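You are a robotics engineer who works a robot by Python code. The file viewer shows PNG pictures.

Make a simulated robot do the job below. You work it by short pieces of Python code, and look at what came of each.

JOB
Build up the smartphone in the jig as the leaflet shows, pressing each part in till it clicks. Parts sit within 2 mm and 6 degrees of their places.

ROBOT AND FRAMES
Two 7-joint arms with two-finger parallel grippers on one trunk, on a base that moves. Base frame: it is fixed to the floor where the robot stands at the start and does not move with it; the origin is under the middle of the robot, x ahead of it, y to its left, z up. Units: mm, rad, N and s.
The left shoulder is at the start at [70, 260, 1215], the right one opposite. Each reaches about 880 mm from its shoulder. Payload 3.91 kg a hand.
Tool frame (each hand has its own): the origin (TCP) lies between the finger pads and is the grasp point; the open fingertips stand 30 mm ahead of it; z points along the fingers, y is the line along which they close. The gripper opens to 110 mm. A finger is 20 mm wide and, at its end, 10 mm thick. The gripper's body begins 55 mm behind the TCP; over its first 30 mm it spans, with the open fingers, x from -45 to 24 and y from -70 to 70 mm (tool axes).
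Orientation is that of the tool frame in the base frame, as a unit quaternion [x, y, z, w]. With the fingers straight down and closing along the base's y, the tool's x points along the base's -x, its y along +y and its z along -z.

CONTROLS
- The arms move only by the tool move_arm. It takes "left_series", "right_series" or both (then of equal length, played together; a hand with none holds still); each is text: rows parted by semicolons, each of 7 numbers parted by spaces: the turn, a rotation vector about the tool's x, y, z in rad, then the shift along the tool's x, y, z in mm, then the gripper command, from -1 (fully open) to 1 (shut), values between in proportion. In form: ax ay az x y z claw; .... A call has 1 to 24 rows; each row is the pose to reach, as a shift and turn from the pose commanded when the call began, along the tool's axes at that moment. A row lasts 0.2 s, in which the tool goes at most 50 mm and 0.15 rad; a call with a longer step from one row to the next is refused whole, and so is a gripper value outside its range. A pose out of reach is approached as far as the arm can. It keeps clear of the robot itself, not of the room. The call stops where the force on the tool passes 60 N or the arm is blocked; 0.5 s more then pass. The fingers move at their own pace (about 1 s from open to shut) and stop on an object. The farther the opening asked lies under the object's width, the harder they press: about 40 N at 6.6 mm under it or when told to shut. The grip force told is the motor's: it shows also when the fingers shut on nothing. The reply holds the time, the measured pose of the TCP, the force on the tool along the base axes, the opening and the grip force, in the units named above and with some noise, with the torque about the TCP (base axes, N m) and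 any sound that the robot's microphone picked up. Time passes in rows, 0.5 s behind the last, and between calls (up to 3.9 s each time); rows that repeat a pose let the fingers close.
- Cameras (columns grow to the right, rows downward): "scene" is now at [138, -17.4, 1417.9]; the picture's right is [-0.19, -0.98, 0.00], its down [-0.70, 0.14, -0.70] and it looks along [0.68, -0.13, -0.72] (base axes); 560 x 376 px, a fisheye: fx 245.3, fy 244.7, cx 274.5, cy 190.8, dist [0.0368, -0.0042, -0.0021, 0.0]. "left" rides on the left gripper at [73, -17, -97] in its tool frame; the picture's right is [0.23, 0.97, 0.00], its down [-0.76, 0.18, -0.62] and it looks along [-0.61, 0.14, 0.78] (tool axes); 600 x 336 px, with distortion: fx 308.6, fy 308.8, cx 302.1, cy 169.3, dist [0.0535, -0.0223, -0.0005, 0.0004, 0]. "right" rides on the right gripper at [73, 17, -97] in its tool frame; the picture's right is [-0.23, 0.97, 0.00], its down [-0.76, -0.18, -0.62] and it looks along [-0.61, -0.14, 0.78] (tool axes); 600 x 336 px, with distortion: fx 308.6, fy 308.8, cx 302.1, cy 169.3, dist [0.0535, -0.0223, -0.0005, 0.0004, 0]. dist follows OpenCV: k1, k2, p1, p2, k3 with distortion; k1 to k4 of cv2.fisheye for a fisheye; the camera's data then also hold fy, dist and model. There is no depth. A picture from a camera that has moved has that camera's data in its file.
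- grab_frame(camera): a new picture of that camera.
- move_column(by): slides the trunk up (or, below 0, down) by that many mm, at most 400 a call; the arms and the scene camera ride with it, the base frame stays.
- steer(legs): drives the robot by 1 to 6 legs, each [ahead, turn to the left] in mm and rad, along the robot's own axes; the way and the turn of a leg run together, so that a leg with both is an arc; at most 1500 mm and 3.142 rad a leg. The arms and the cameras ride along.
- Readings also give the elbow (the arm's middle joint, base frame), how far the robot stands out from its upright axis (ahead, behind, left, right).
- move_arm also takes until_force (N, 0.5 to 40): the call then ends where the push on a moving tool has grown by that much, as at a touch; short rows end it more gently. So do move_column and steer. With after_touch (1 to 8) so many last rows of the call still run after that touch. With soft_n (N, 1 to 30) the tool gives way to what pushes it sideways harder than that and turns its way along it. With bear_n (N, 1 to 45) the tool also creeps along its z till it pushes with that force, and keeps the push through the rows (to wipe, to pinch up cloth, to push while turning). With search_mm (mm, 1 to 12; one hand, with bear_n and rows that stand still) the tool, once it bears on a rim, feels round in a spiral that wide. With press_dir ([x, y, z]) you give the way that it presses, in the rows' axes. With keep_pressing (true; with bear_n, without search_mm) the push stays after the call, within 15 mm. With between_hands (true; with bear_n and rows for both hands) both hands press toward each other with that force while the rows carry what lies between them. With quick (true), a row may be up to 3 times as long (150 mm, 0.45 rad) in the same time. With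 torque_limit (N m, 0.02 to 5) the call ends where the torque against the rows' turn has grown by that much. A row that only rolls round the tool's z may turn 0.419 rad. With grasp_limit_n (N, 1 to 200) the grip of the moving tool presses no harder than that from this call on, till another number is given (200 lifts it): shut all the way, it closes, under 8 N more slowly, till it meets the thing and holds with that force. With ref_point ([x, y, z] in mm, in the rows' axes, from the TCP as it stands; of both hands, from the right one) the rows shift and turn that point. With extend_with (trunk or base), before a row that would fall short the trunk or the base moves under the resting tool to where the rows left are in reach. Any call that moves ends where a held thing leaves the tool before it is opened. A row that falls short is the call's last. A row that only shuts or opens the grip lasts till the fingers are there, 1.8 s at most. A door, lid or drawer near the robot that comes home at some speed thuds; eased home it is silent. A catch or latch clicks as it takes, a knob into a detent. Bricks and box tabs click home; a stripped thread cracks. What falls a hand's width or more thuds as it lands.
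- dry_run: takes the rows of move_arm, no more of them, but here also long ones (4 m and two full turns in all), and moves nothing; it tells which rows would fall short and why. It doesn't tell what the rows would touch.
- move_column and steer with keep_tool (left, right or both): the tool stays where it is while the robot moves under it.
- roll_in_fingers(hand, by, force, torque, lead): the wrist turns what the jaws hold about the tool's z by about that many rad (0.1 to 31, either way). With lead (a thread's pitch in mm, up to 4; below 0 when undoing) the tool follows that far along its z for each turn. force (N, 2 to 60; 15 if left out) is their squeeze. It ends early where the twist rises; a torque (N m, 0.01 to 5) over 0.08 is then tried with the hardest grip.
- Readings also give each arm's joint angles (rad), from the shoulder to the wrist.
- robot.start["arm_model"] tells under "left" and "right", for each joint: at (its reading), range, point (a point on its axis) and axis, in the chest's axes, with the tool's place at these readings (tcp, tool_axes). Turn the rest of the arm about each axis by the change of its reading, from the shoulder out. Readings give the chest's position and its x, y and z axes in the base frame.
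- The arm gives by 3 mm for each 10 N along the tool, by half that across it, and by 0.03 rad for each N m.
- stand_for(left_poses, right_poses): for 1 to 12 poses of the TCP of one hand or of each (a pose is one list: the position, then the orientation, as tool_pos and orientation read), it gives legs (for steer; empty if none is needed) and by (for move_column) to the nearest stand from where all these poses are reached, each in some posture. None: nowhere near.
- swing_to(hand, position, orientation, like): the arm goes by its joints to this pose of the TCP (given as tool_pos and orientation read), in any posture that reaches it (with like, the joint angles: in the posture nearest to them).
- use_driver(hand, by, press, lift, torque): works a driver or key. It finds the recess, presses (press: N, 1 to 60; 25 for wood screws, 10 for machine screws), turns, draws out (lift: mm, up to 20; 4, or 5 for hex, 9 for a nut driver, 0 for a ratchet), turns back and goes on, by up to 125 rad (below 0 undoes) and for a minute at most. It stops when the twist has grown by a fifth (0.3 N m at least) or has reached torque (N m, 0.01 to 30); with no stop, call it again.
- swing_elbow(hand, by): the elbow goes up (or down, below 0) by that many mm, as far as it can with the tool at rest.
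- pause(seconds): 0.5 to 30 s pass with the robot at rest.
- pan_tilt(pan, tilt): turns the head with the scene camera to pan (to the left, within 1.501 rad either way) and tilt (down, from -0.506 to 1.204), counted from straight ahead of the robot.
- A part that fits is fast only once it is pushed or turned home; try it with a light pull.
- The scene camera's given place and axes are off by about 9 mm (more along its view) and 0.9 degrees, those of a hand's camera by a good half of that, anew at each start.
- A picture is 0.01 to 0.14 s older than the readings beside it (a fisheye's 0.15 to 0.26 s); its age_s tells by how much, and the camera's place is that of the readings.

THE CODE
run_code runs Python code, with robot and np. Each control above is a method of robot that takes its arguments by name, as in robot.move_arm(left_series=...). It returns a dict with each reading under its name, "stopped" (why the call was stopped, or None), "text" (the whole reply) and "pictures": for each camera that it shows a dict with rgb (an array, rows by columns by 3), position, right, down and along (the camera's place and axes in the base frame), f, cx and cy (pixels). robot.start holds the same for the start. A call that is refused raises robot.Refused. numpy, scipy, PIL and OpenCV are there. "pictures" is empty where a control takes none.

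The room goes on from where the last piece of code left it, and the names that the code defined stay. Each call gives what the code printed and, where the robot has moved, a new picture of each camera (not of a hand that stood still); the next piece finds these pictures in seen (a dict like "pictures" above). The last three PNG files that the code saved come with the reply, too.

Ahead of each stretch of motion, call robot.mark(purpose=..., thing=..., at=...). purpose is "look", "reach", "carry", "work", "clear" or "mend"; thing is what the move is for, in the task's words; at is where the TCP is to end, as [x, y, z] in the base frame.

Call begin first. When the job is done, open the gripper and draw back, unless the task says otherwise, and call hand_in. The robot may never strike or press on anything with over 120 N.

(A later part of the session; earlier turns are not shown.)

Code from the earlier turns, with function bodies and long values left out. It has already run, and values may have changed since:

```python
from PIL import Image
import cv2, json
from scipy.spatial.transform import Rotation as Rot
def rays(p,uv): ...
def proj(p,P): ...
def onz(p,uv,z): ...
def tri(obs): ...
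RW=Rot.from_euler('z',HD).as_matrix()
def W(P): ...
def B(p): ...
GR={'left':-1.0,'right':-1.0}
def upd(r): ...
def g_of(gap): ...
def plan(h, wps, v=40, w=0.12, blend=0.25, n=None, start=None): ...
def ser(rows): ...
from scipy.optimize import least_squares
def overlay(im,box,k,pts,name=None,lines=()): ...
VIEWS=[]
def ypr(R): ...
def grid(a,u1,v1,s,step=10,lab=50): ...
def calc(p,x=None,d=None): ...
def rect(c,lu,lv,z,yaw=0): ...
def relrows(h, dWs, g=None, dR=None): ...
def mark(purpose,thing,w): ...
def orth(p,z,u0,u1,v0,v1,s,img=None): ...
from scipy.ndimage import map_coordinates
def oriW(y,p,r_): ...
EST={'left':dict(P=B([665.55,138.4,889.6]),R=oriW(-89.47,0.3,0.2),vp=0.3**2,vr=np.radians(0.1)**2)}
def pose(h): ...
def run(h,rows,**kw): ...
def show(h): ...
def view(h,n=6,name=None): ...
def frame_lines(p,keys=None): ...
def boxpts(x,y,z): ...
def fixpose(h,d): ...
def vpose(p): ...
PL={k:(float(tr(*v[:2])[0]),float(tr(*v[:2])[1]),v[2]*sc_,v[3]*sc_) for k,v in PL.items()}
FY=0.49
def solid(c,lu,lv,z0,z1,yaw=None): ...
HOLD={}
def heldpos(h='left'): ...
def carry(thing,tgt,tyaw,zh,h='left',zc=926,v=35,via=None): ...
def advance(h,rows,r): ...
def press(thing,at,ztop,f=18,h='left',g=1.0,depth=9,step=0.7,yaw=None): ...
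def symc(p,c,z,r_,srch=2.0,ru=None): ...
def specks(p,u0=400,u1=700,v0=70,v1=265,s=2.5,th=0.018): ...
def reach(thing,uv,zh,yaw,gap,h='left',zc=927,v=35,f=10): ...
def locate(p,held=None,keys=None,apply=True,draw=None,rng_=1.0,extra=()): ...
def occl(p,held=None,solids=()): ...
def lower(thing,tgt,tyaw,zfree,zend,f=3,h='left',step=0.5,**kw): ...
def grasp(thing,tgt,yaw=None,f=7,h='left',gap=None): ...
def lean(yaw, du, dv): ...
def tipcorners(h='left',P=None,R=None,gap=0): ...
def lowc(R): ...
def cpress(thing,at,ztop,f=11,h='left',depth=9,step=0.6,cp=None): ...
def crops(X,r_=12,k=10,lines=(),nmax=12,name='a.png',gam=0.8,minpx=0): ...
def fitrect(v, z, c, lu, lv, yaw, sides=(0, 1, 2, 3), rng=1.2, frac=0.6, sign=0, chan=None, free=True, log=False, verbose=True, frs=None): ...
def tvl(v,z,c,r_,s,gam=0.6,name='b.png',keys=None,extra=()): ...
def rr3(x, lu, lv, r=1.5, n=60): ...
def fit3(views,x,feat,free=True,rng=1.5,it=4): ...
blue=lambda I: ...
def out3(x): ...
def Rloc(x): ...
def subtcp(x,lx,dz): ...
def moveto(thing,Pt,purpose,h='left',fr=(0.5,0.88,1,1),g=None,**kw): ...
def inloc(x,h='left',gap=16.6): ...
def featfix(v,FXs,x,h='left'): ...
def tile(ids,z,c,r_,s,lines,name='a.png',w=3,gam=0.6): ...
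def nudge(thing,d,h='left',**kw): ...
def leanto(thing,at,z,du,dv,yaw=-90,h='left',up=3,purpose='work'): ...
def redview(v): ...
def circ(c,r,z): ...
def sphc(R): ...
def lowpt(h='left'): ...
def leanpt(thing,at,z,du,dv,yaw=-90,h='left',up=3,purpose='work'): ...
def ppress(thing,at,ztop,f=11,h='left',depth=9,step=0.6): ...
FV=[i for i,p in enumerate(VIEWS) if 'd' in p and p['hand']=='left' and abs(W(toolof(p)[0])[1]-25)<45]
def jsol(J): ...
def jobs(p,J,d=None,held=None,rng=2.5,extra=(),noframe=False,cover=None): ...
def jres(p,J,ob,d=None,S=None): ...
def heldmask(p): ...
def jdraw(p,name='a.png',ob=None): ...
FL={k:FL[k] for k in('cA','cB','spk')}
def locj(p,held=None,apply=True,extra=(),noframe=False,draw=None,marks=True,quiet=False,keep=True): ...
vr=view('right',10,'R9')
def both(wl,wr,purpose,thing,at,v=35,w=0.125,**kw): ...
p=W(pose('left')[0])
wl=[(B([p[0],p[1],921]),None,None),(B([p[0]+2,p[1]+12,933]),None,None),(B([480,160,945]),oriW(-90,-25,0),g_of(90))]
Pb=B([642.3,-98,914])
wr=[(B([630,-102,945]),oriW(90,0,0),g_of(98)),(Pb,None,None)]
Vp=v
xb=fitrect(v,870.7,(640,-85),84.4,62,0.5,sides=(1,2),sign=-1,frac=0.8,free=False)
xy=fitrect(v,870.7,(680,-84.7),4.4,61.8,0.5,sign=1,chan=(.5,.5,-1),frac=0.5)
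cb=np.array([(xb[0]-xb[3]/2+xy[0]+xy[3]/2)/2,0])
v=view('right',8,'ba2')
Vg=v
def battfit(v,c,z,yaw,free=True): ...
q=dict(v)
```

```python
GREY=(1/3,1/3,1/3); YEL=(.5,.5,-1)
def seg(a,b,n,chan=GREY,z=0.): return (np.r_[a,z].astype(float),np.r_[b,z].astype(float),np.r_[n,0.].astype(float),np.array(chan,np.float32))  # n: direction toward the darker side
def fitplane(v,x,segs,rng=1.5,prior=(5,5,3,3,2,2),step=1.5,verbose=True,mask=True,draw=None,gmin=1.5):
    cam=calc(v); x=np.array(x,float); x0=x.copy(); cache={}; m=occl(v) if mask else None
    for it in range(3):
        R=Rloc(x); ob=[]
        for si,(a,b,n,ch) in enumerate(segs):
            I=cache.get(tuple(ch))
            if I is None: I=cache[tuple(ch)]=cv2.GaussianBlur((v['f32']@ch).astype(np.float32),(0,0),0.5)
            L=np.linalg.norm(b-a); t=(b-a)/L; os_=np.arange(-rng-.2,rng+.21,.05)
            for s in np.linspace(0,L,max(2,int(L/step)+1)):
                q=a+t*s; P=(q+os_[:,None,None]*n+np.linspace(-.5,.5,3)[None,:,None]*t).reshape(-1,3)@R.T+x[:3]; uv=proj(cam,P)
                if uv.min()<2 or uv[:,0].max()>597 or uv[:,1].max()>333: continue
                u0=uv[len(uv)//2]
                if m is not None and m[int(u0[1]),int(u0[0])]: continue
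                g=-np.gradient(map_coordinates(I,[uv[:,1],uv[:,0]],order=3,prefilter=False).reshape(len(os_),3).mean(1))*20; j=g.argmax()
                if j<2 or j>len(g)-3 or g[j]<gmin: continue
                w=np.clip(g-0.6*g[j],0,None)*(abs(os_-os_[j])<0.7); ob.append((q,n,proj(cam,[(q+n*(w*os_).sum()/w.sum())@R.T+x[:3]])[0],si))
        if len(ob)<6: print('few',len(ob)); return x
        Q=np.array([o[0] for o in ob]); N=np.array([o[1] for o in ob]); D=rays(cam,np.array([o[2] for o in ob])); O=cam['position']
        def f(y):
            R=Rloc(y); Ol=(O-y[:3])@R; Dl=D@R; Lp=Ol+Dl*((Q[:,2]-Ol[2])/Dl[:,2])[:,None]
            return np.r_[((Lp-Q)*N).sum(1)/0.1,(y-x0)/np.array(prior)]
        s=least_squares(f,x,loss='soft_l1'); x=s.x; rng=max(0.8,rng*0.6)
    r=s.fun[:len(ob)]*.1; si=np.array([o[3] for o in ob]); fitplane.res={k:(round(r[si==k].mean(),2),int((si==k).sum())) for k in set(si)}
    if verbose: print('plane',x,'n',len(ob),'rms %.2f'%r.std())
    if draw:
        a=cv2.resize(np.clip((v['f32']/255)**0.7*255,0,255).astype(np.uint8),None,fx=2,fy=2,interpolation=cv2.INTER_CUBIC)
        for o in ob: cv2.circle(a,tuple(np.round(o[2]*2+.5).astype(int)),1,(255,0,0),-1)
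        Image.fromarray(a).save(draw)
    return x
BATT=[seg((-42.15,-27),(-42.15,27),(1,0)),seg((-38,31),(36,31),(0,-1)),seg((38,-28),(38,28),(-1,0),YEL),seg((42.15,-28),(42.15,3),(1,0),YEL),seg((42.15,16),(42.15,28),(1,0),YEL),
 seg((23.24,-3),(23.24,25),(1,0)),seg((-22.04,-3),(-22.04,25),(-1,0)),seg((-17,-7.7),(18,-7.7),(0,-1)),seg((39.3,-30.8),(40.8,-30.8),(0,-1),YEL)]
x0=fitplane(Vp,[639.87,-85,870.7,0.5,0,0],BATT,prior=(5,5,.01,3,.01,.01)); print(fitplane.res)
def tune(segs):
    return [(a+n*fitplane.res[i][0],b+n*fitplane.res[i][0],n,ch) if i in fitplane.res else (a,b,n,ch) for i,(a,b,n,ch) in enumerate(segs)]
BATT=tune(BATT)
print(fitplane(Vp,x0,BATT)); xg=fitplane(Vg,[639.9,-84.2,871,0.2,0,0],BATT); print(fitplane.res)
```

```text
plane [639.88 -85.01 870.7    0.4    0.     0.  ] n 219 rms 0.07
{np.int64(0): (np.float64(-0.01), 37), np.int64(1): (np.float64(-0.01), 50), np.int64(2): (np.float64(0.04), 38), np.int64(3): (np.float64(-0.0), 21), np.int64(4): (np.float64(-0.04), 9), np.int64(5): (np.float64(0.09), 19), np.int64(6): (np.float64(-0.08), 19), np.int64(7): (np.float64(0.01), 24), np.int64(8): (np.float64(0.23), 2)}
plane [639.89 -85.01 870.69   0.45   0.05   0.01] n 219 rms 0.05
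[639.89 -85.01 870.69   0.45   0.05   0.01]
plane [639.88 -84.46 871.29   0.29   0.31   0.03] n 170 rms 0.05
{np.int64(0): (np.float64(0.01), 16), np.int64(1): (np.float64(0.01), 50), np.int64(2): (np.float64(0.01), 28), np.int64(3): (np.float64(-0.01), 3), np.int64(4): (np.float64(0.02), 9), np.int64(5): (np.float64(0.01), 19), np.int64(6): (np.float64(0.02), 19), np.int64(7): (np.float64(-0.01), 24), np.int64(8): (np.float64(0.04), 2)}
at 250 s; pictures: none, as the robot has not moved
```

```python
def sethold3(v,x,lu,lv,th,h,up=0.5,pad=(0,0)):
    P,R=vpose(v); c=R.T@(B(x[:3])-P); Rin=R.T@RW@Rloc(x)
    box=np.array([c+Rin@np.array([a*(lu/2+.5)+(pad[0] if a>0 else 0),b*(lv/2+.5),z]) for a in(1,-1) for b in(1,-1) for z in(-th,up)])
    HOLD[h]=dict(c=c,yaw=x[3]-ypr(R)[0],box=box,lu=lu,lv=lv,th=th,Rin=Rin); print('in hand',c,'rel yaw %.2f'%HOLD[h]['yaw'])
def held6(h,v=None):
    P,R=pose(h) if v is None else vpose(v); H=HOLD[h]; return np.r_[W(P+R@H['c']),Rot.from_matrix(RW.T@R@H['Rin']).as_euler('ZYX',degrees=True)]
sethold3(Vg,xg,84.3,62,4.0,'right')
T=np.array(PL['batt'][:2])
carry('battery',T,FY,918,h='right',zc=928)
v=view('right',8,'ba3'); tab=lambda x:(boxpts((42,54.5),(4,15),(-3,0.5))@Rloc(x).T+x[:3])
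locj(v,HOLD['right']['box'],extra=[tab(held6('right'))],draw='a.png'); show('right')
x=fitplane(v,held6('right'),BATT); print('model',held6('right'),'err',x[:2]-T)
```

```text
in hand [-15.24   0.31  27.61] rel yaw -89.57
right W [495.88   7.71 918.07] ypr [89.91 -0.03 -0.02] inn [-0.45 -0.27  0.1 ] F [0.0, 1.0, -0.8] gap 83.2 gf 15.2 t 252.4 
jig fix n 58 marks 0 rms 0.22 d [-0.24  0.68 -0.94] [-0.09 -0.    0.08] sd [0.14 0.09 0.09]
right W [495.64   8.39 917.14] ypr [90.    0.06 -0.02] inn [-0.45 -0.27  0.1 ] F [0.0, 1.0, -0.8] gap 83.2 gf 15.2 t 252.4 
plane [495.32  23.56 889.51   0.36   0.22  -0.09] n 162 rms 0.07
model [495.35  23.6  889.51   0.43   0.28  -0.11] err [-0.55  0.42]
at 252 s; pictures: scene, right, a.png
```

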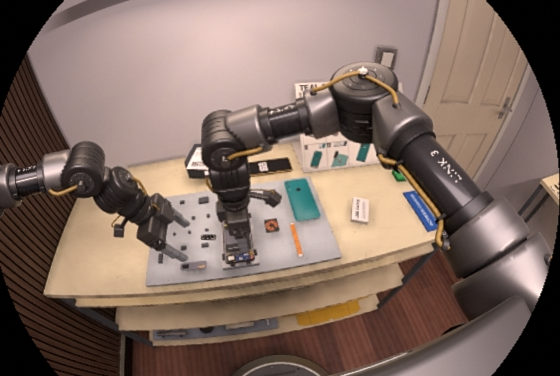

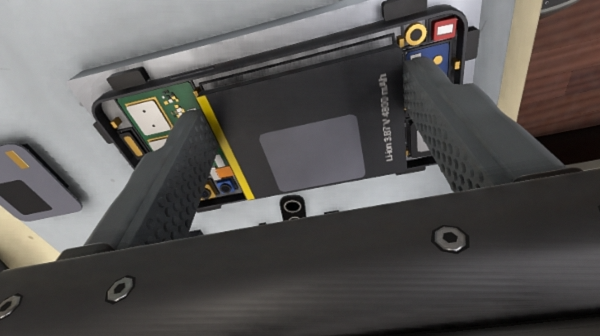

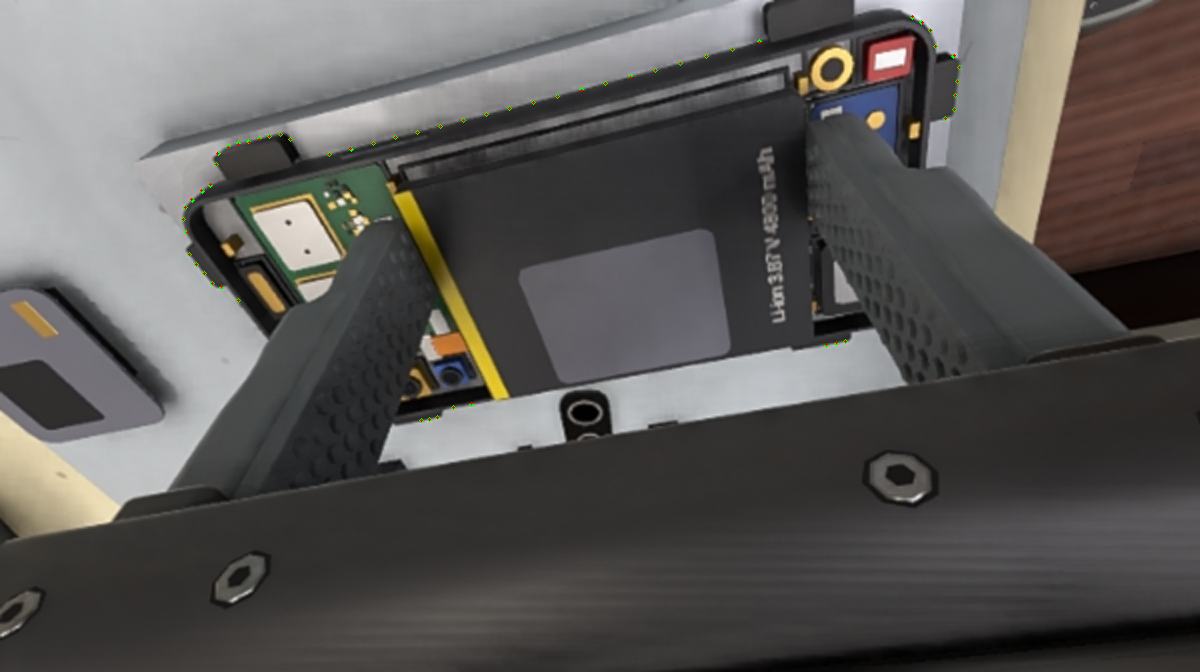

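```python
dj=v['d'].copy(); 
for k,c,rv,ru in (('mot',(445.08,-7.42,878.9),3.2,3.2),('red',(434.52,-6.9,879.7),2.4,3.6),('ear',(584.75,13.95,878.5),5.5,2.2),('disc',(435.75,5.3,877.8),3,3)):
    v_=dict(v); v_.pop('gap'); o=symc(v_,c[:2],c[2],rv,ru=ru,srch=1.2); print(k,o[0]-c[:2],o[1])
d=locate(v,HOLD['right']['box'],apply=False,extra=[tab(held6('right'))]); print('lines - jig',(d-dj)[:3],np.degrees((d-dj)[3:])); print(fitplane(v,x,BATT)[:2]-T); v['d']=dj
c=calc(v); overlay(np.clip((v['f32']/255)**0.55*255,0,255).astype(np.uint8),(150,5,470,135),4,[],'a.png',lines=frame_lines(v))
vl=view('left',10); hb=B(HOLD['right']['box']@pose('right')[1].T@RW+W(pose('right')[0]))
locj(vl,extra=[W(hb)],apply=True); show('left')
xl=fitplane(vl,x,[BATT[i] for i in(2,3,4,5,6,7)],prior=(2,2,.1,.1,.1,.1),gmin=1.0); print('left cam',xl[:2]-T)
c=calc(vl); overlay(np.clip((vl['f32']/255)**0.55*255,0,255).astype(np.uint8),(200,125,400,225),6,[],'b.png',lines=[proj(c,rect(x[:2],84.3,62,x[2],x[3]))]+frame_lines(vl,['batt']))
```

```text
mot [0.25 0.3 ] 0.01384546235203743
red [0.03 0.24] 0.005408532917499542
ear [-0.11  0.34] 0.039523277431726456
disc [0.24 0.54] 0.09636657685041428
locate n 33 (u 0 ) rms 0.03 d [ 0.   -0.08 -0.01] [-0.    0.   -0.03]
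  coarse [ 0.  -0.1] total [ 0.   -0.18 -0.01]
lines - jig [ 0.24 -0.86  0.92] [ 0.09  0.01 -0.11]
plane [495.59  22.74 890.46   0.24   0.23  -0.  ] n 162 rms 0.07
[-0.28 -0.4 ]
jig fix n 57 marks 1 rms 0.27 d [-0.63 -0.03  0.31] [ 0.09 -0.13 -0.1 ] sd [0.46 0.5  0.47]
left W [481.04 161.06 943.76] ypr [-90.44 -24.8    0.29] inn [ 2.27  1.48 -2.12] F [-0.5, -0.2, 0.7] gap 90.0 gf 0.0 t 252.4 
plane [494.95  23.55 890.05   0.01   0.19   0.01] n 106 rms 0.18
left cam [-0.92  0.41]
at 252 s; pictures: a.png, b.png
```

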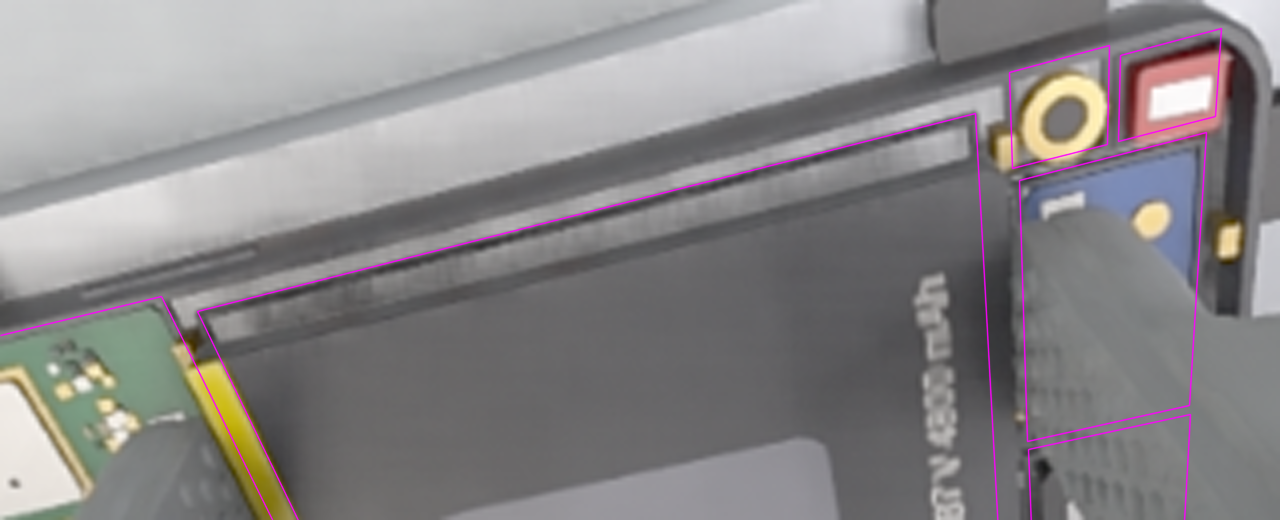

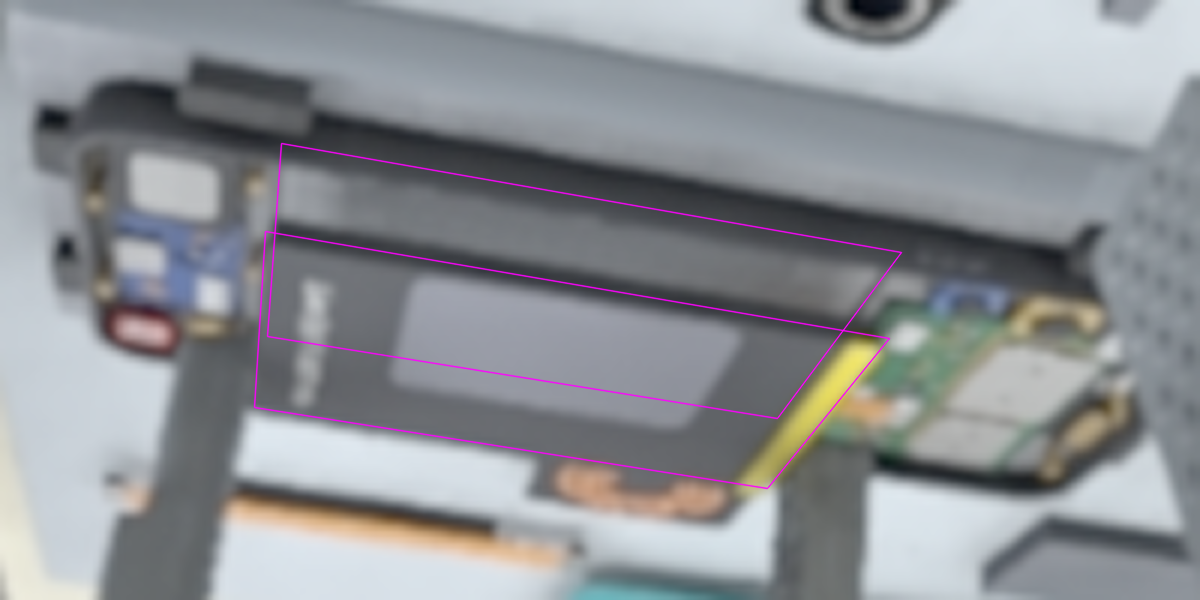

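```python
FL['mot']=(np.array([445.1,-7.4,879.0]),3.2,3.2); FL['red']=(np.array([434.52,-6.9,879.9]),2.4,3.6); FL['ear']=(np.array([584.75,13.95,878.6]),5.5,2.2)
def chk(T,h,segs,n=8,draw='a.png',extra=(),held=True,x=None,**kw):
    v=view(h,n); locj(v,HOLD[h]['box'] if held else None,extra=extra,draw=draw); show(h)
    x=fitplane(v,held6(h) if held else x,segs,**kw); print('err',x[:2]-T[:2],'yaw err %.2f'%(x[3]-FY)); return v,x
lower('battery',T+[-0.1,0.2],heldpos('right')[1],881.0,875.5,f=3,h='right')
v,x=chk(T,'right',BATT,extra=[tab(held6('right'))])
```

```text
right W [496.21   8.13 908.22] ypr [89.94  0.03 -0.05] inn [0.71 0.01 0.34] F [0.3, 0.9, 1.0] gap 83.2 gf 15.8 t 255.4 STOP stopped in row 12 (right hand): the force on the tool change
jig fix n 81 marks 2 rms 0.23 d [-0.13  0.83 -0.53] [-0.11 -0.15 -0.06] sd [0.12 0.06 0.09]
right W [496.08   8.96 907.69] ypr [89.87  0.14 -0.2 ] inn [0.71 0.01 0.34] F [0.3, 0.9, 1.0] gap 83.2 gf 15.8 t 255.4 STOP stopped in row 12 (right hand): the force on the tool change
plane [495.94  23.96 880.41   0.8    0.8    1.04] n 119 rms 0.05
err [0.07 0.82] yaw err 0.31
at 255 s; pictures: scene, right, a.png
```

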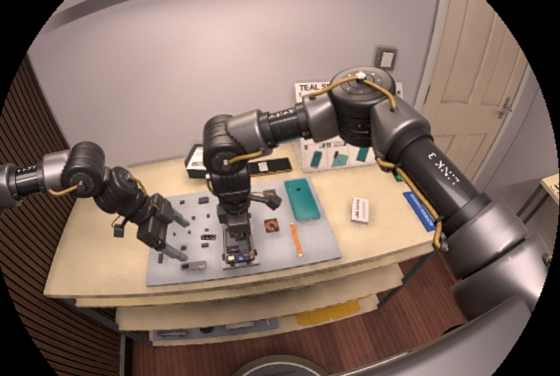

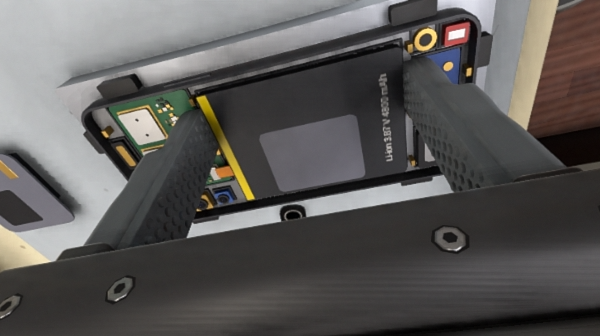

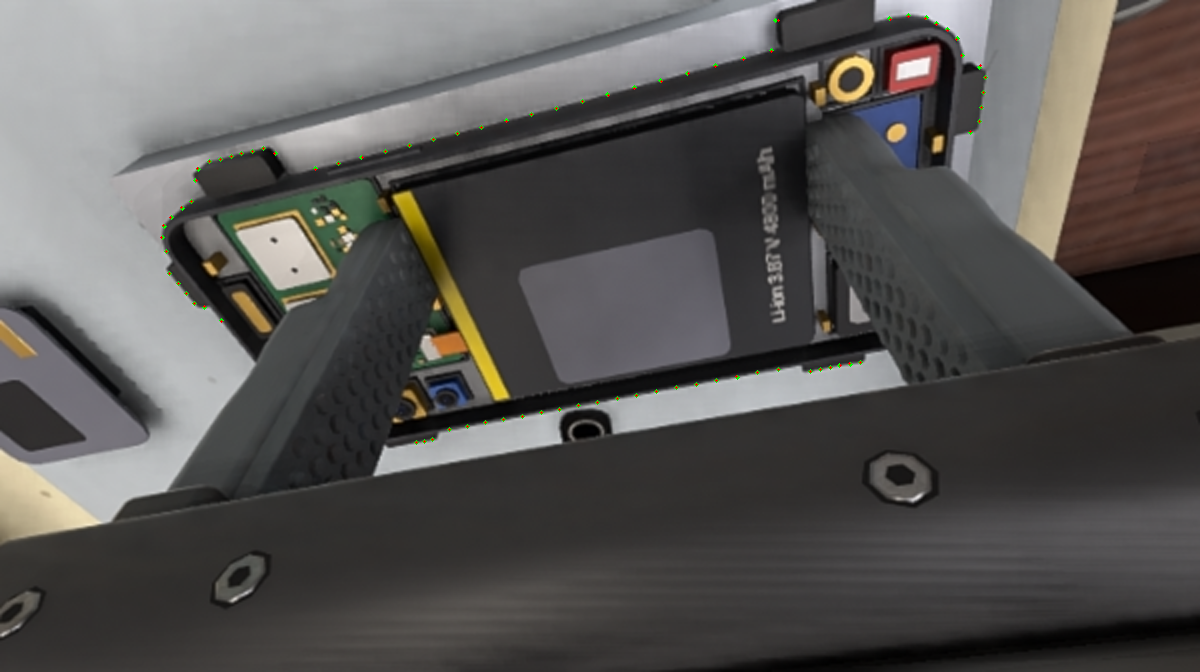

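```python
x=held6('right'); print(x,x[:2]-T)
c=calc(v); Lb=[proj(c,rect(x[:2],84.3,62,z,x[3])) for z in(x[2],x[2]-4)]
a=overlay(np.clip((v['f32']/255)**0.5*255,0,255).astype(np.uint8),(345,20,435,80),12,[],None,lines=frame_lines(v,['batt'])+Lb)
b=overlay(np.clip((v['f32']/255)**0.5*255,0,255).astype(np.uint8),(345,20,435,80),12,[],None)
Image.fromarray(np.vstack([a,b])).save('a.png')
vl=view('left',10); hb=B(HOLD['right']['box']@pose('right')[1].T@RW+W(pose('right')[0]))
locj(vl,extra=[W(hb)],apply=False)
xl=fitplane(vl,x,[BATT[i] for i in(2,3,4,5,6,7)],prior=(2,2,.01,.01,.01,.01),gmin=1.0); print('left cam',xl[:2]-T)
c=calc(vl); overlay(np.clip((vl['f32']/255)**0.55*255,0,255).astype(np.uint8),(200,125,400,225),6,[],'b.png',lines=[proj(c,rect(x[:2],84.3,62,x[2],x[3]))])
```

```text
[495.9   24.13 880.04   0.31   0.11  -0.19] [0.03 0.99]
jig fix n 64 marks 1 rms 0.25 d [-0.36  0.14  0.48] [ 0.16 -0.04  0.03] sd [0.4  0.52 0.58]
plane [495.95  24.99 880.05   0.31   0.1   -0.19] n 106 rms 0.22
left cam [0.08 1.85]
at 255 s; pictures: a.png, b.png
```

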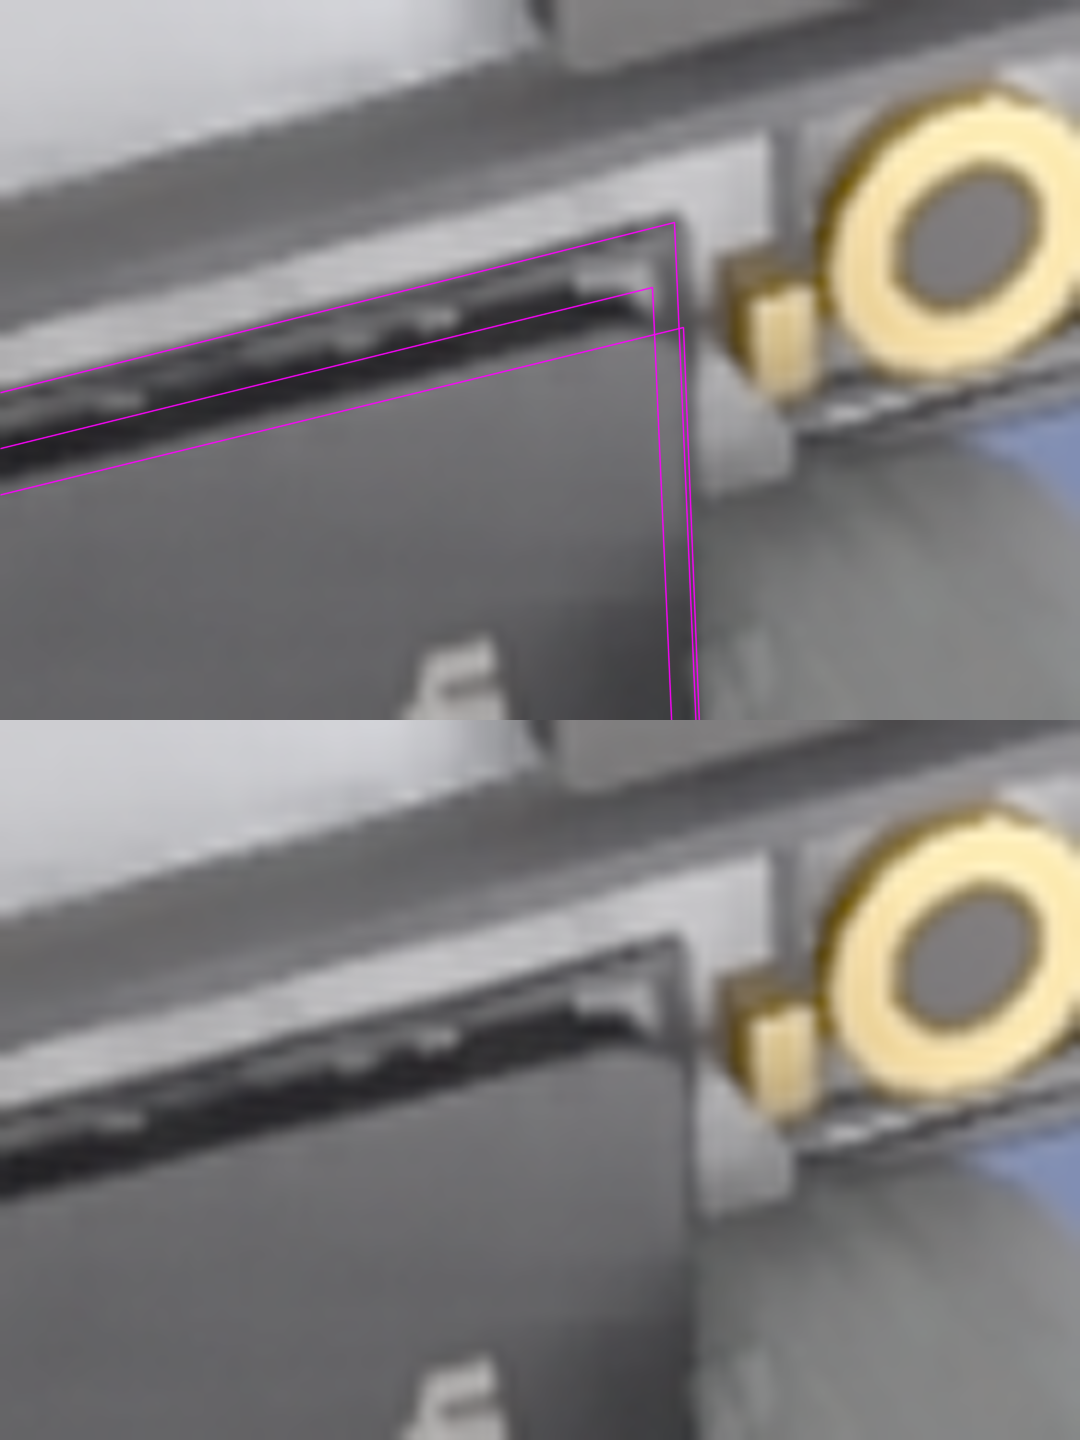

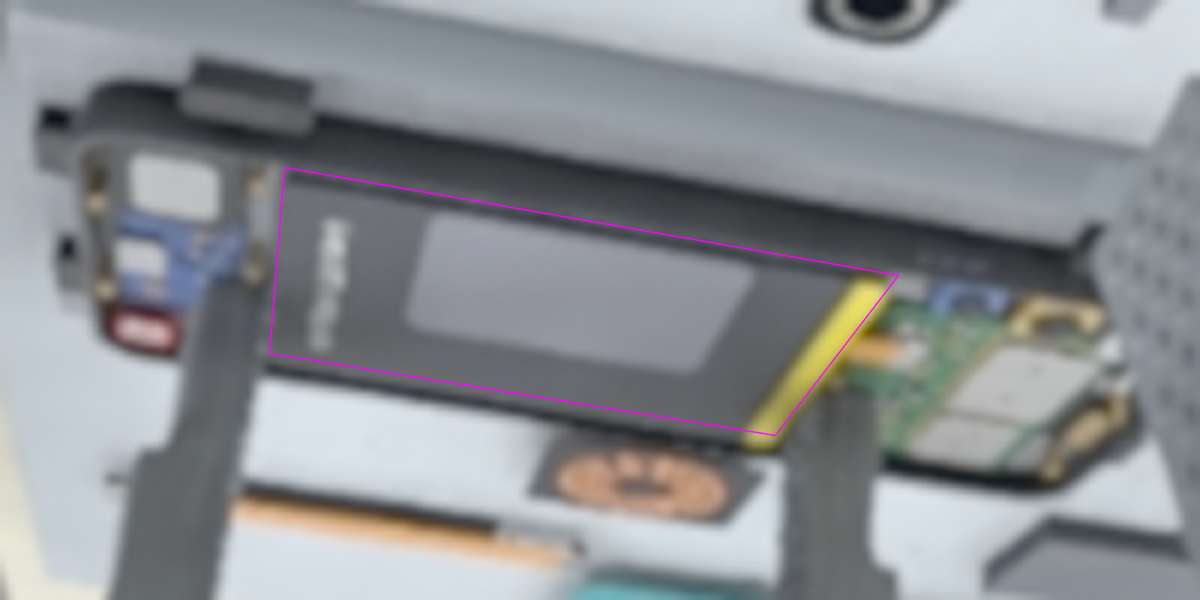

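```python
def nudge2(thing,d,h,dyaw=0):
    mark('carry',thing,W(pose(h)[0])+[d[0],d[1],0]); z=d[2] if len(d)>2 else 0; rv=np.array([0,0,np.radians(dyaw)])
    r=run(h,relrows(h,[[d[0]/2,d[1]/2,z],[d[0],d[1],z]],dR=[rv/2,rv])); return r
nudge2('battery',(0,-0.7,0.25),'right')
v,x=chk(T,'right',BATT,extra=[tab(held6('right'))],prior=(3,3,.2,.3,.1,.1),draw=None); x=held6('right'); print(x,x[:2]-T)
c=calc(v); Lb=[proj(c,rect(x[:2],84.3,62,z,x[3])) for z in(x[2],x[2]-4)]
im=np.clip((v['f32']/255)**0.5*255,0,255).astype(np.uint8)
Image.fromarray(np.vstack([overlay(im,(345,20,435,70),12,[],None),overlay(im,(170,65,260,115),12,[],None)])).save('a.png')
```

```text
jig fix n 81 marks 2 rms 0.24 d [-0.23  0.47 -0.28] [-0.04 -0.04  0.08] sd [0.1  0.06 0.08]
right W [495.95   8.66 907.76] ypr [89.93  0.13 -0.23] inn [ 0.57 -0.49  0.58] F [0.8, 0.8, 0.9] gap 83.2 gf 14.9 t 255.9 
plane [495.71  23.61 880.41   0.45   0.27  -0.08] n 121 rms 0.11
err [-0.16  0.47] yaw err -0.04
[495.77  23.83 880.11   0.36   0.08  -0.18] [-0.1   0.69]
at 256 s; pictures: scene, a.png
```

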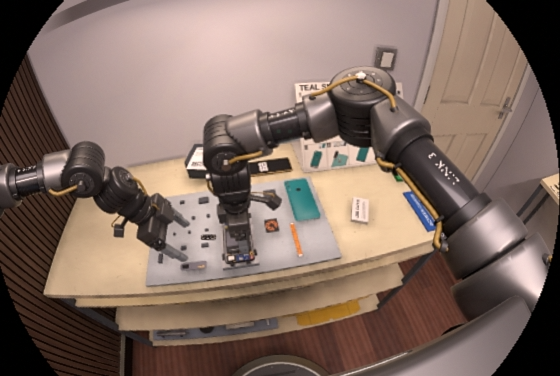

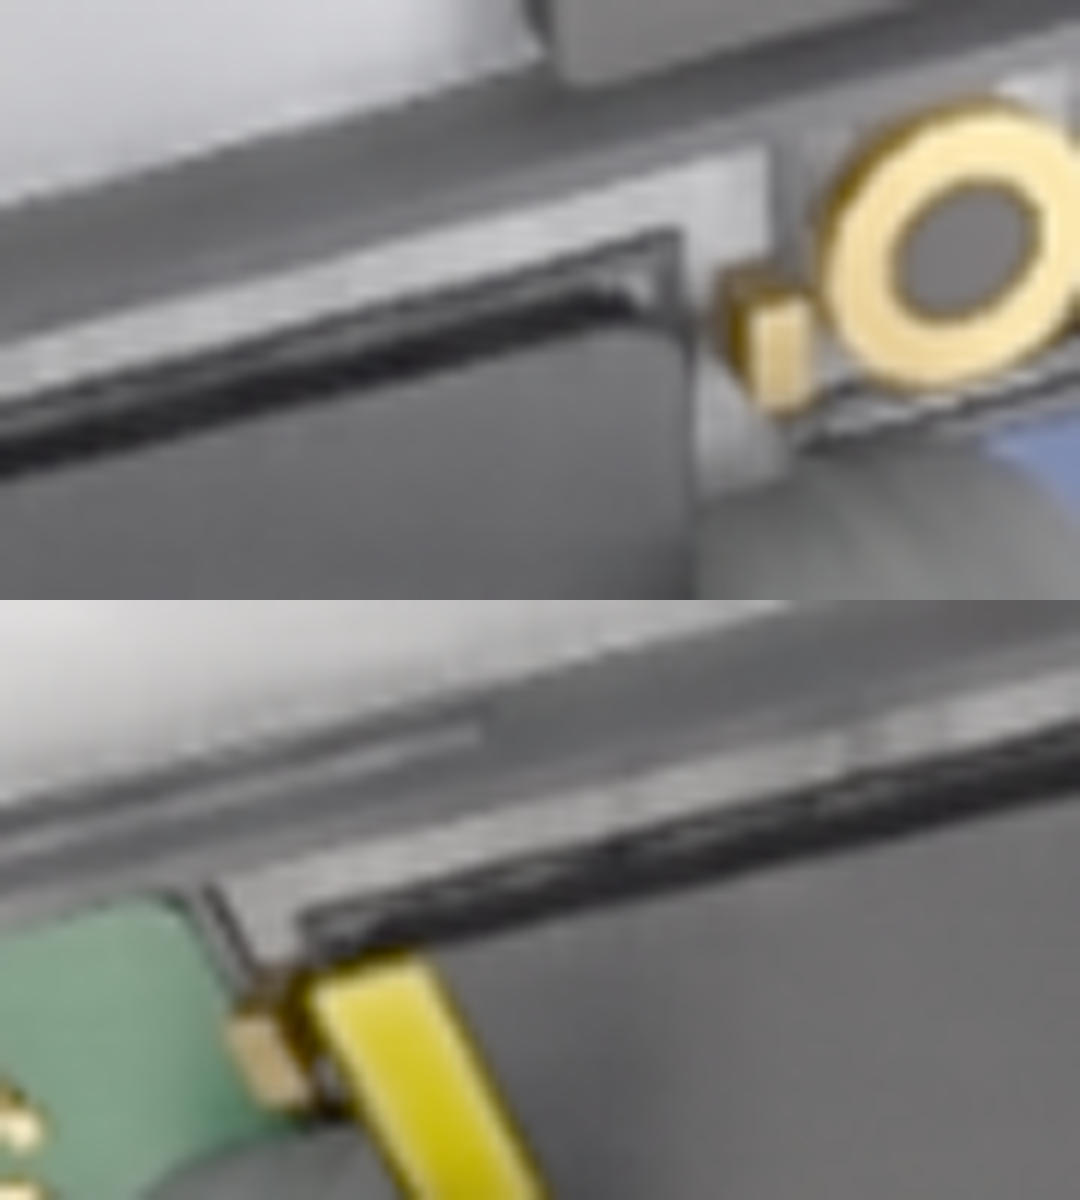

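```python
h='right'; P,R=pose(h); p=W(P); g1=g_of(87.5); a=np.array([0,-0.35]); d=np.array([495.9,21])-p[:2]
k=[[*a,0],[*a,0],[*a,0],[*a,3.5],[*a,8.5],[*(d*.35),11.5],[*(d*.8),12],[*d,12]]; gs=[1,g1,g1,g1,g1,g1,g_of(80),g_of(70)]
mark('clear','battery',[*(p[:2]+d),p[2]+12]); run(h,relrows(h,k,g=gs)); 
bsol=solid(T,85,63,876,880.5)
v,x=chk(T,'right',BATT[2:],held=False,x=[*T,880.3,FY,0,0],prior=(3,3,1,1,1,1),extra=[])
```

```text
jig fix n 63 marks 1 rms 0.16 d [-0.14 -0.26 -0.38] [-0.03  0.02  0.02] sd [0.15 0.1  0.09]
right W [495.79  20.1  919.55] ypr [89.9   0.12 -0.18] inn [ 0.13 -2.73  0.73] F [0.0, -0.6, -0.2] gap 71.3 gf 0.1 t 258.2 
plane [495.7   23.76 880.02   0.58  -0.06   0.37] n 101 rms 0.04
err [-0.17  0.62] yaw err 0.09
at 258 s; pictures: scene, right, a.png
```

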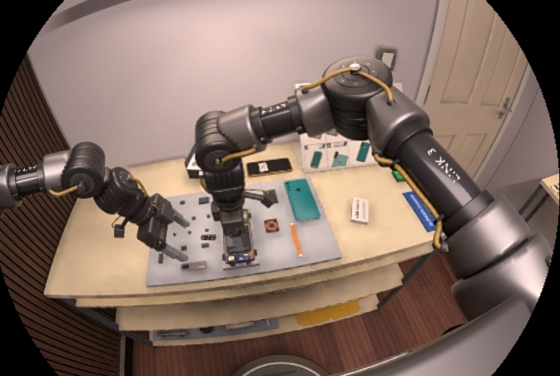

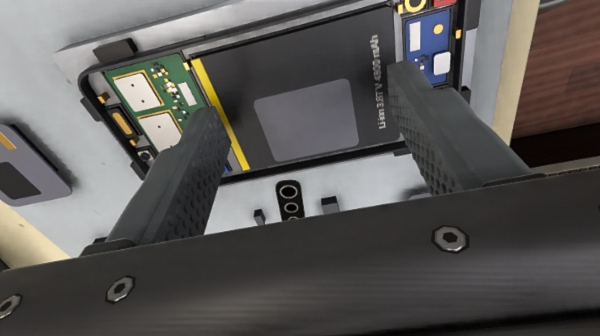

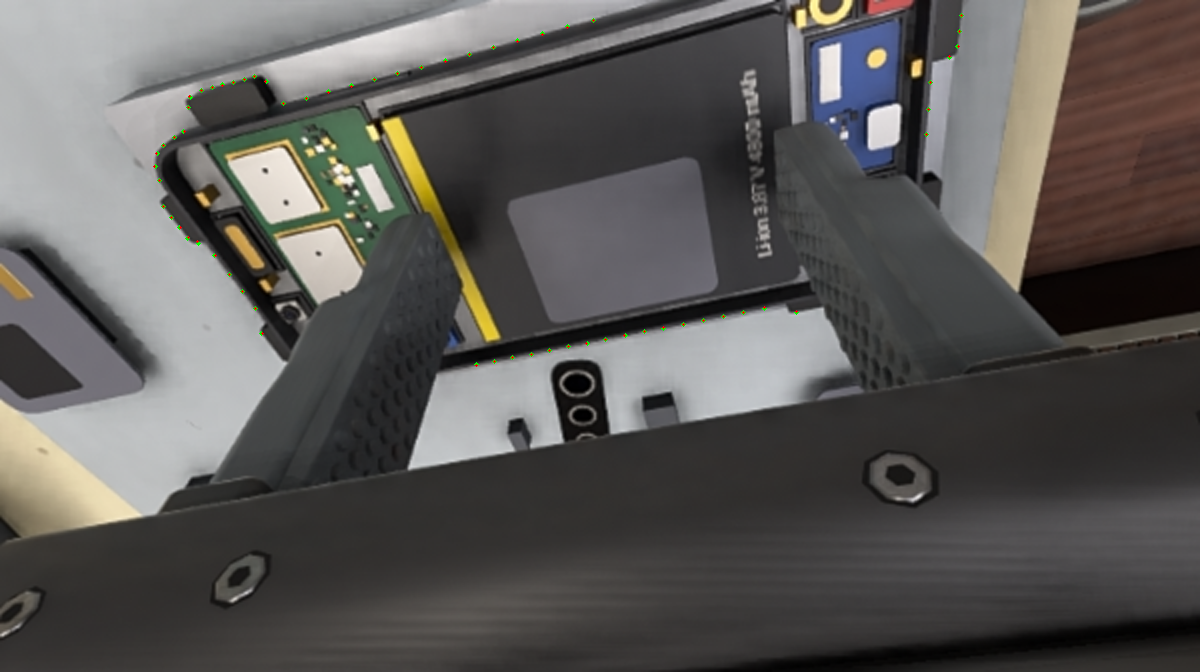

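```python
r=press('battery',(495.9,22.0),880.0,f=14,h='right',depth=11,step=0.65); print(r.get('heard'))
v,x=chk(T,'right',BATT[2:],held=False,x=[*T,879.6,FY,0,0],prior=(3,3,1,1,1,1)); EST['right']['vp']=.3**2
```

```text
>> heard: snap
right W [496.22  21.9  908.04] ypr [89.9   0.12 -0.18] inn [ 1.38 -0.43  1.65] F [0.4, 0.3, -0.7] gap 0.3 gf 3.2 t 265.8 STOP stopped in row 19 (right hand): the force on the tool change
snap
jig fix n 87 marks 3 rms 0.22 d [0.76 0.14 1.35] [-0.17  0.22  0.08] sd [0.12 0.08 0.06]
right W [496.97  22.04 909.39] ypr [89.99  0.3   0.04] inn [ 1.38 -0.43  1.65] F [0.4, 0.3, -0.7] gap 0.3 gf 3.2 t 265.8 STOP stopped in row 19 (right hand): the force on the tool change
plane [495.73  24.   879.02   0.58  -0.03   0.16] n 76 rms 0.03
err [-0.14  0.86] yaw err 0.09
at 266 s; pictures: scene, right, a.png
```

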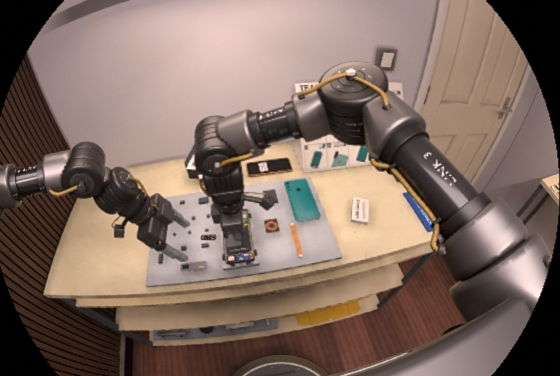

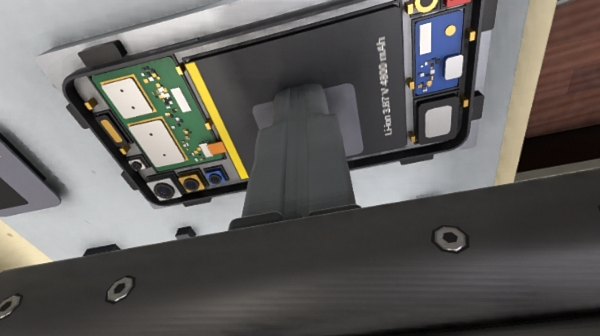

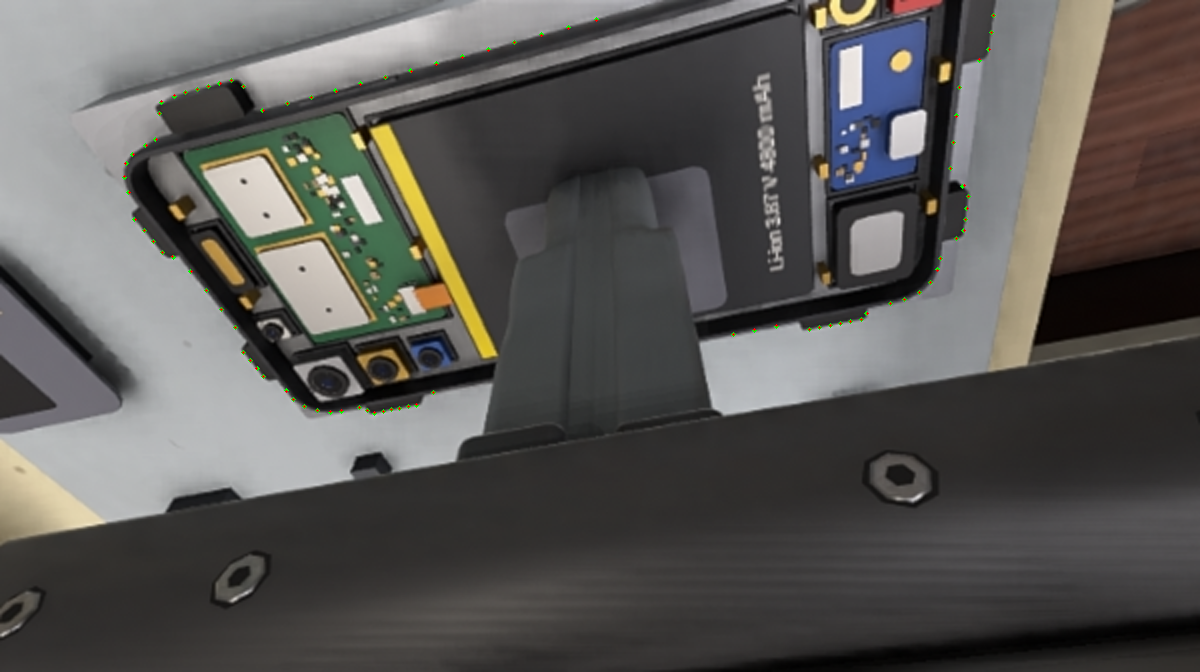

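```python
Vb=v; xbatt=x.copy()
reach('coil',(528,-73),909,90,56,h='right',f=8)
v=view('right',8,'co1'); Vp=v; locj(v,draw='a.png'); show('right')
q=dict(v); q['rgb']=np.clip((v['f32']/255)**0.7*255,0,255).astype(np.uint8)
Image.fromarray(grid(orth(q,867.7,430,560,-145,-45,8),560,-45,8,step=1,lab=10)).save('b.png')
```

```text
right W [528.72 -73.6  908.37] ypr [89.95 -0.18 -0.04] inn [ 1.26 -1.05 -1.11] F [0.7, -0.3, -0.6] gap 56.0 gf 0.1 t 267.2 
jig fix n 24 marks 0 rms 0.30 d [0.24 0.66 0.06] [ 0.01 -0.01 -0.  ] sd [0.29 0.33 0.36]
right W [528.97 -72.95 908.42] ypr [89.95 -0.19 -0.05] inn [ 1.26 -1.05 -1.11] F [0.7, -0.3, -0.6] gap 56.0 gf 0.1 t 267.2
at 267 s; pictures: scene, right, a.png, b.png
```

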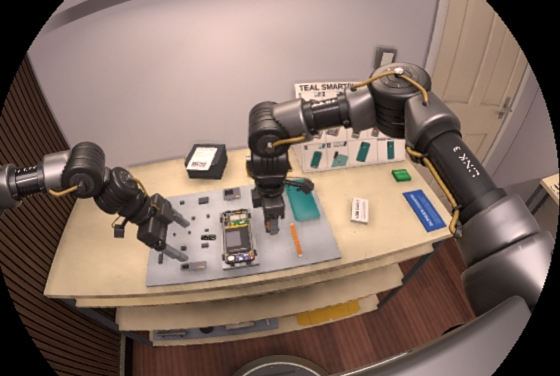

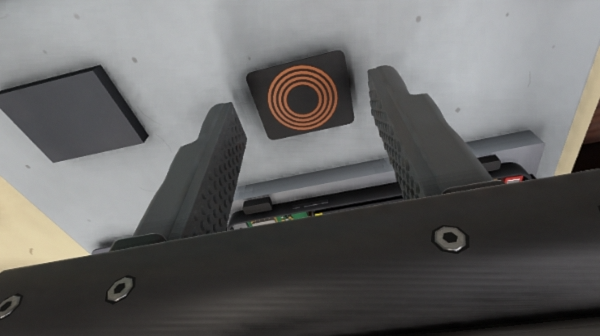

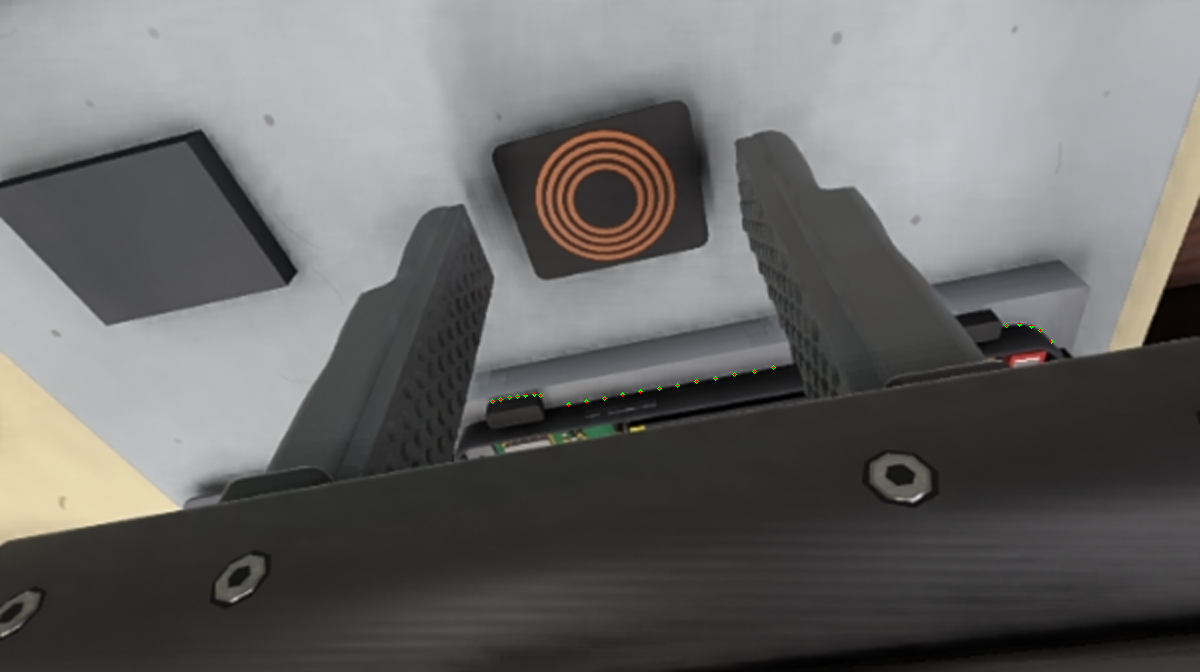

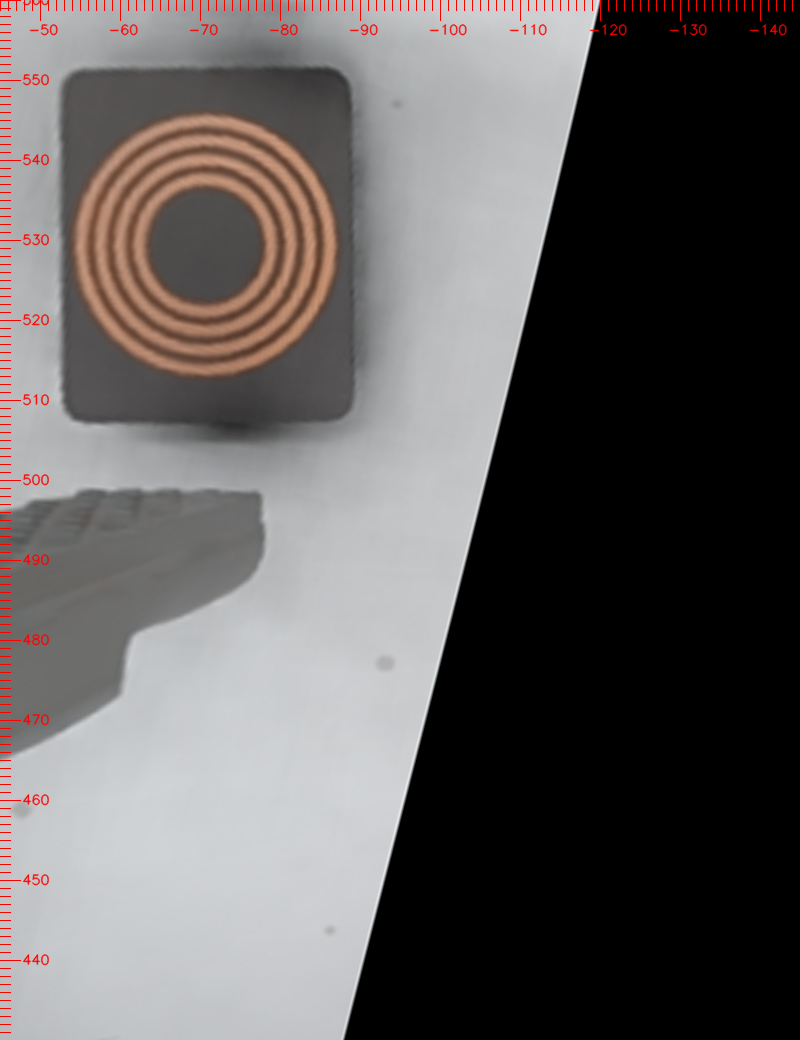

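```python
print([ (np.round(onz(calc(v),[uv],860.7)[0],1)) for P,uv,dd in specks(v,400,720,-200,0)])
ob=[]
for i in FV+[4,len(VIEWS)-1]:
    p=VIEWS[i]; cam=calc(p); uv=proj(cam,rect((529.4,-70.9),22,22,867.7)); m=occl(p)
    if uv.min()<3 or uv[:,0].max()>596 or uv[:,1].max()>332 or m[uv[:,1].astype(int),uv[:,0].astype(int)].any(): continue
    o=symc(p,(529.4,-70.9),867.7,10,srch=2.4)
    if o is not None and o[1]<0.15: ob.append((cam,o[2])); print(i,o[0],cam['position'])
print(tri(ob)[0]); print(tri(ob[:-2])[0])
```

```text
[array([439.9, -83.7, 860.7]), array([ 610.8, -124.2,  860.7]), array([418.3, -65.1, 860.7]), array([ 633.5, -115. ,  860.7]), array([424.8, -48.6, 860.7]), array([608. , -61.9, 860.7]), array([688.7, -63.4, 860.7]), array([685.5, -16.4, 860.7])]
15 [530.29 -69.86] [ 538.53   91.73 1002.82]
63 [529.05 -72.57] [ 566.96   92.2  1012.74]
65 [529.08 -72.57] [ 566.35   93.07 1008.02]
66 [529.13 -72.56] [ 566.36   93.06 1008.52]
67 [529.1  -72.68] [ 566.5    91.94 1008.78]
68 [529.08 -72.66] [ 565.73   92.28 1008.1 ]
69 [529.26 -72.79] [ 561.74   90.65 1015.63]
72 [528.99 -72.76] [576.73 110.79 994.19]
74 [528.77 -72.6 ] [578.   110.24 988.23]
78 [529.01 -72.47] [ 567.35  109.14 1014.32]
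81 [529.   -72.29] [ 564.03  110.01 1016.33]
82 [528.88 -71.79] [577.01 126.9  998.31]
83 [528.6  -71.98] [576.51 126.13 992.17]
99 [529.86 -72.23] [ 424.44   87.65 1005.61]
103 [529.71 -72.33] [ 416.65   70.16 1012.42]
105 [529.55 -72.16] [ 417.25   70.85 1008.61]
106 [529.55 -72.18] [ 417.26   70.84 1008.61]
107 [529.59 -72.04] [ 416.51   69.74 1009.32]
108 [529.51 -72.06] [ 416.56   69.91 1009.38]
109 [529.56 -72.06] [ 418.13   73.22 1015.77]
111 [529.57 -72.03] [ 418.07   73.17 1015.72]
112 [529.61 -72.25] [ 410.49   51.32 1024.24]
114 [529.54 -72.18] [ 409.27   49.61 1018.22]
116 [529.69 -72.35] [ 409.81   51.61 1018.85]
118 [529.64 -72.35] [ 409.21   51.48 1018.9 ]
120 [529.86 -72.44] [ 408.85   50.01 1018.56]
122 [529.84 -72.27] [ 408.52   48.97 1017.93]
126 [529.8  -72.29] [ 409.47   51.77 1021.6 ]
128 [529.67 -72.14] [ 409.74   51.35 1018.36]
4 [529.5  -71.03] [ 501.88 -247.66 1038.07]
154 [529.32 -70.68] [ 515.44 -135.08 1000.72]
[529.23 -71.62 868.28]
[529.25 -71.72 868.19]
at 267 s; pictures: none, as the robot has not moved
```

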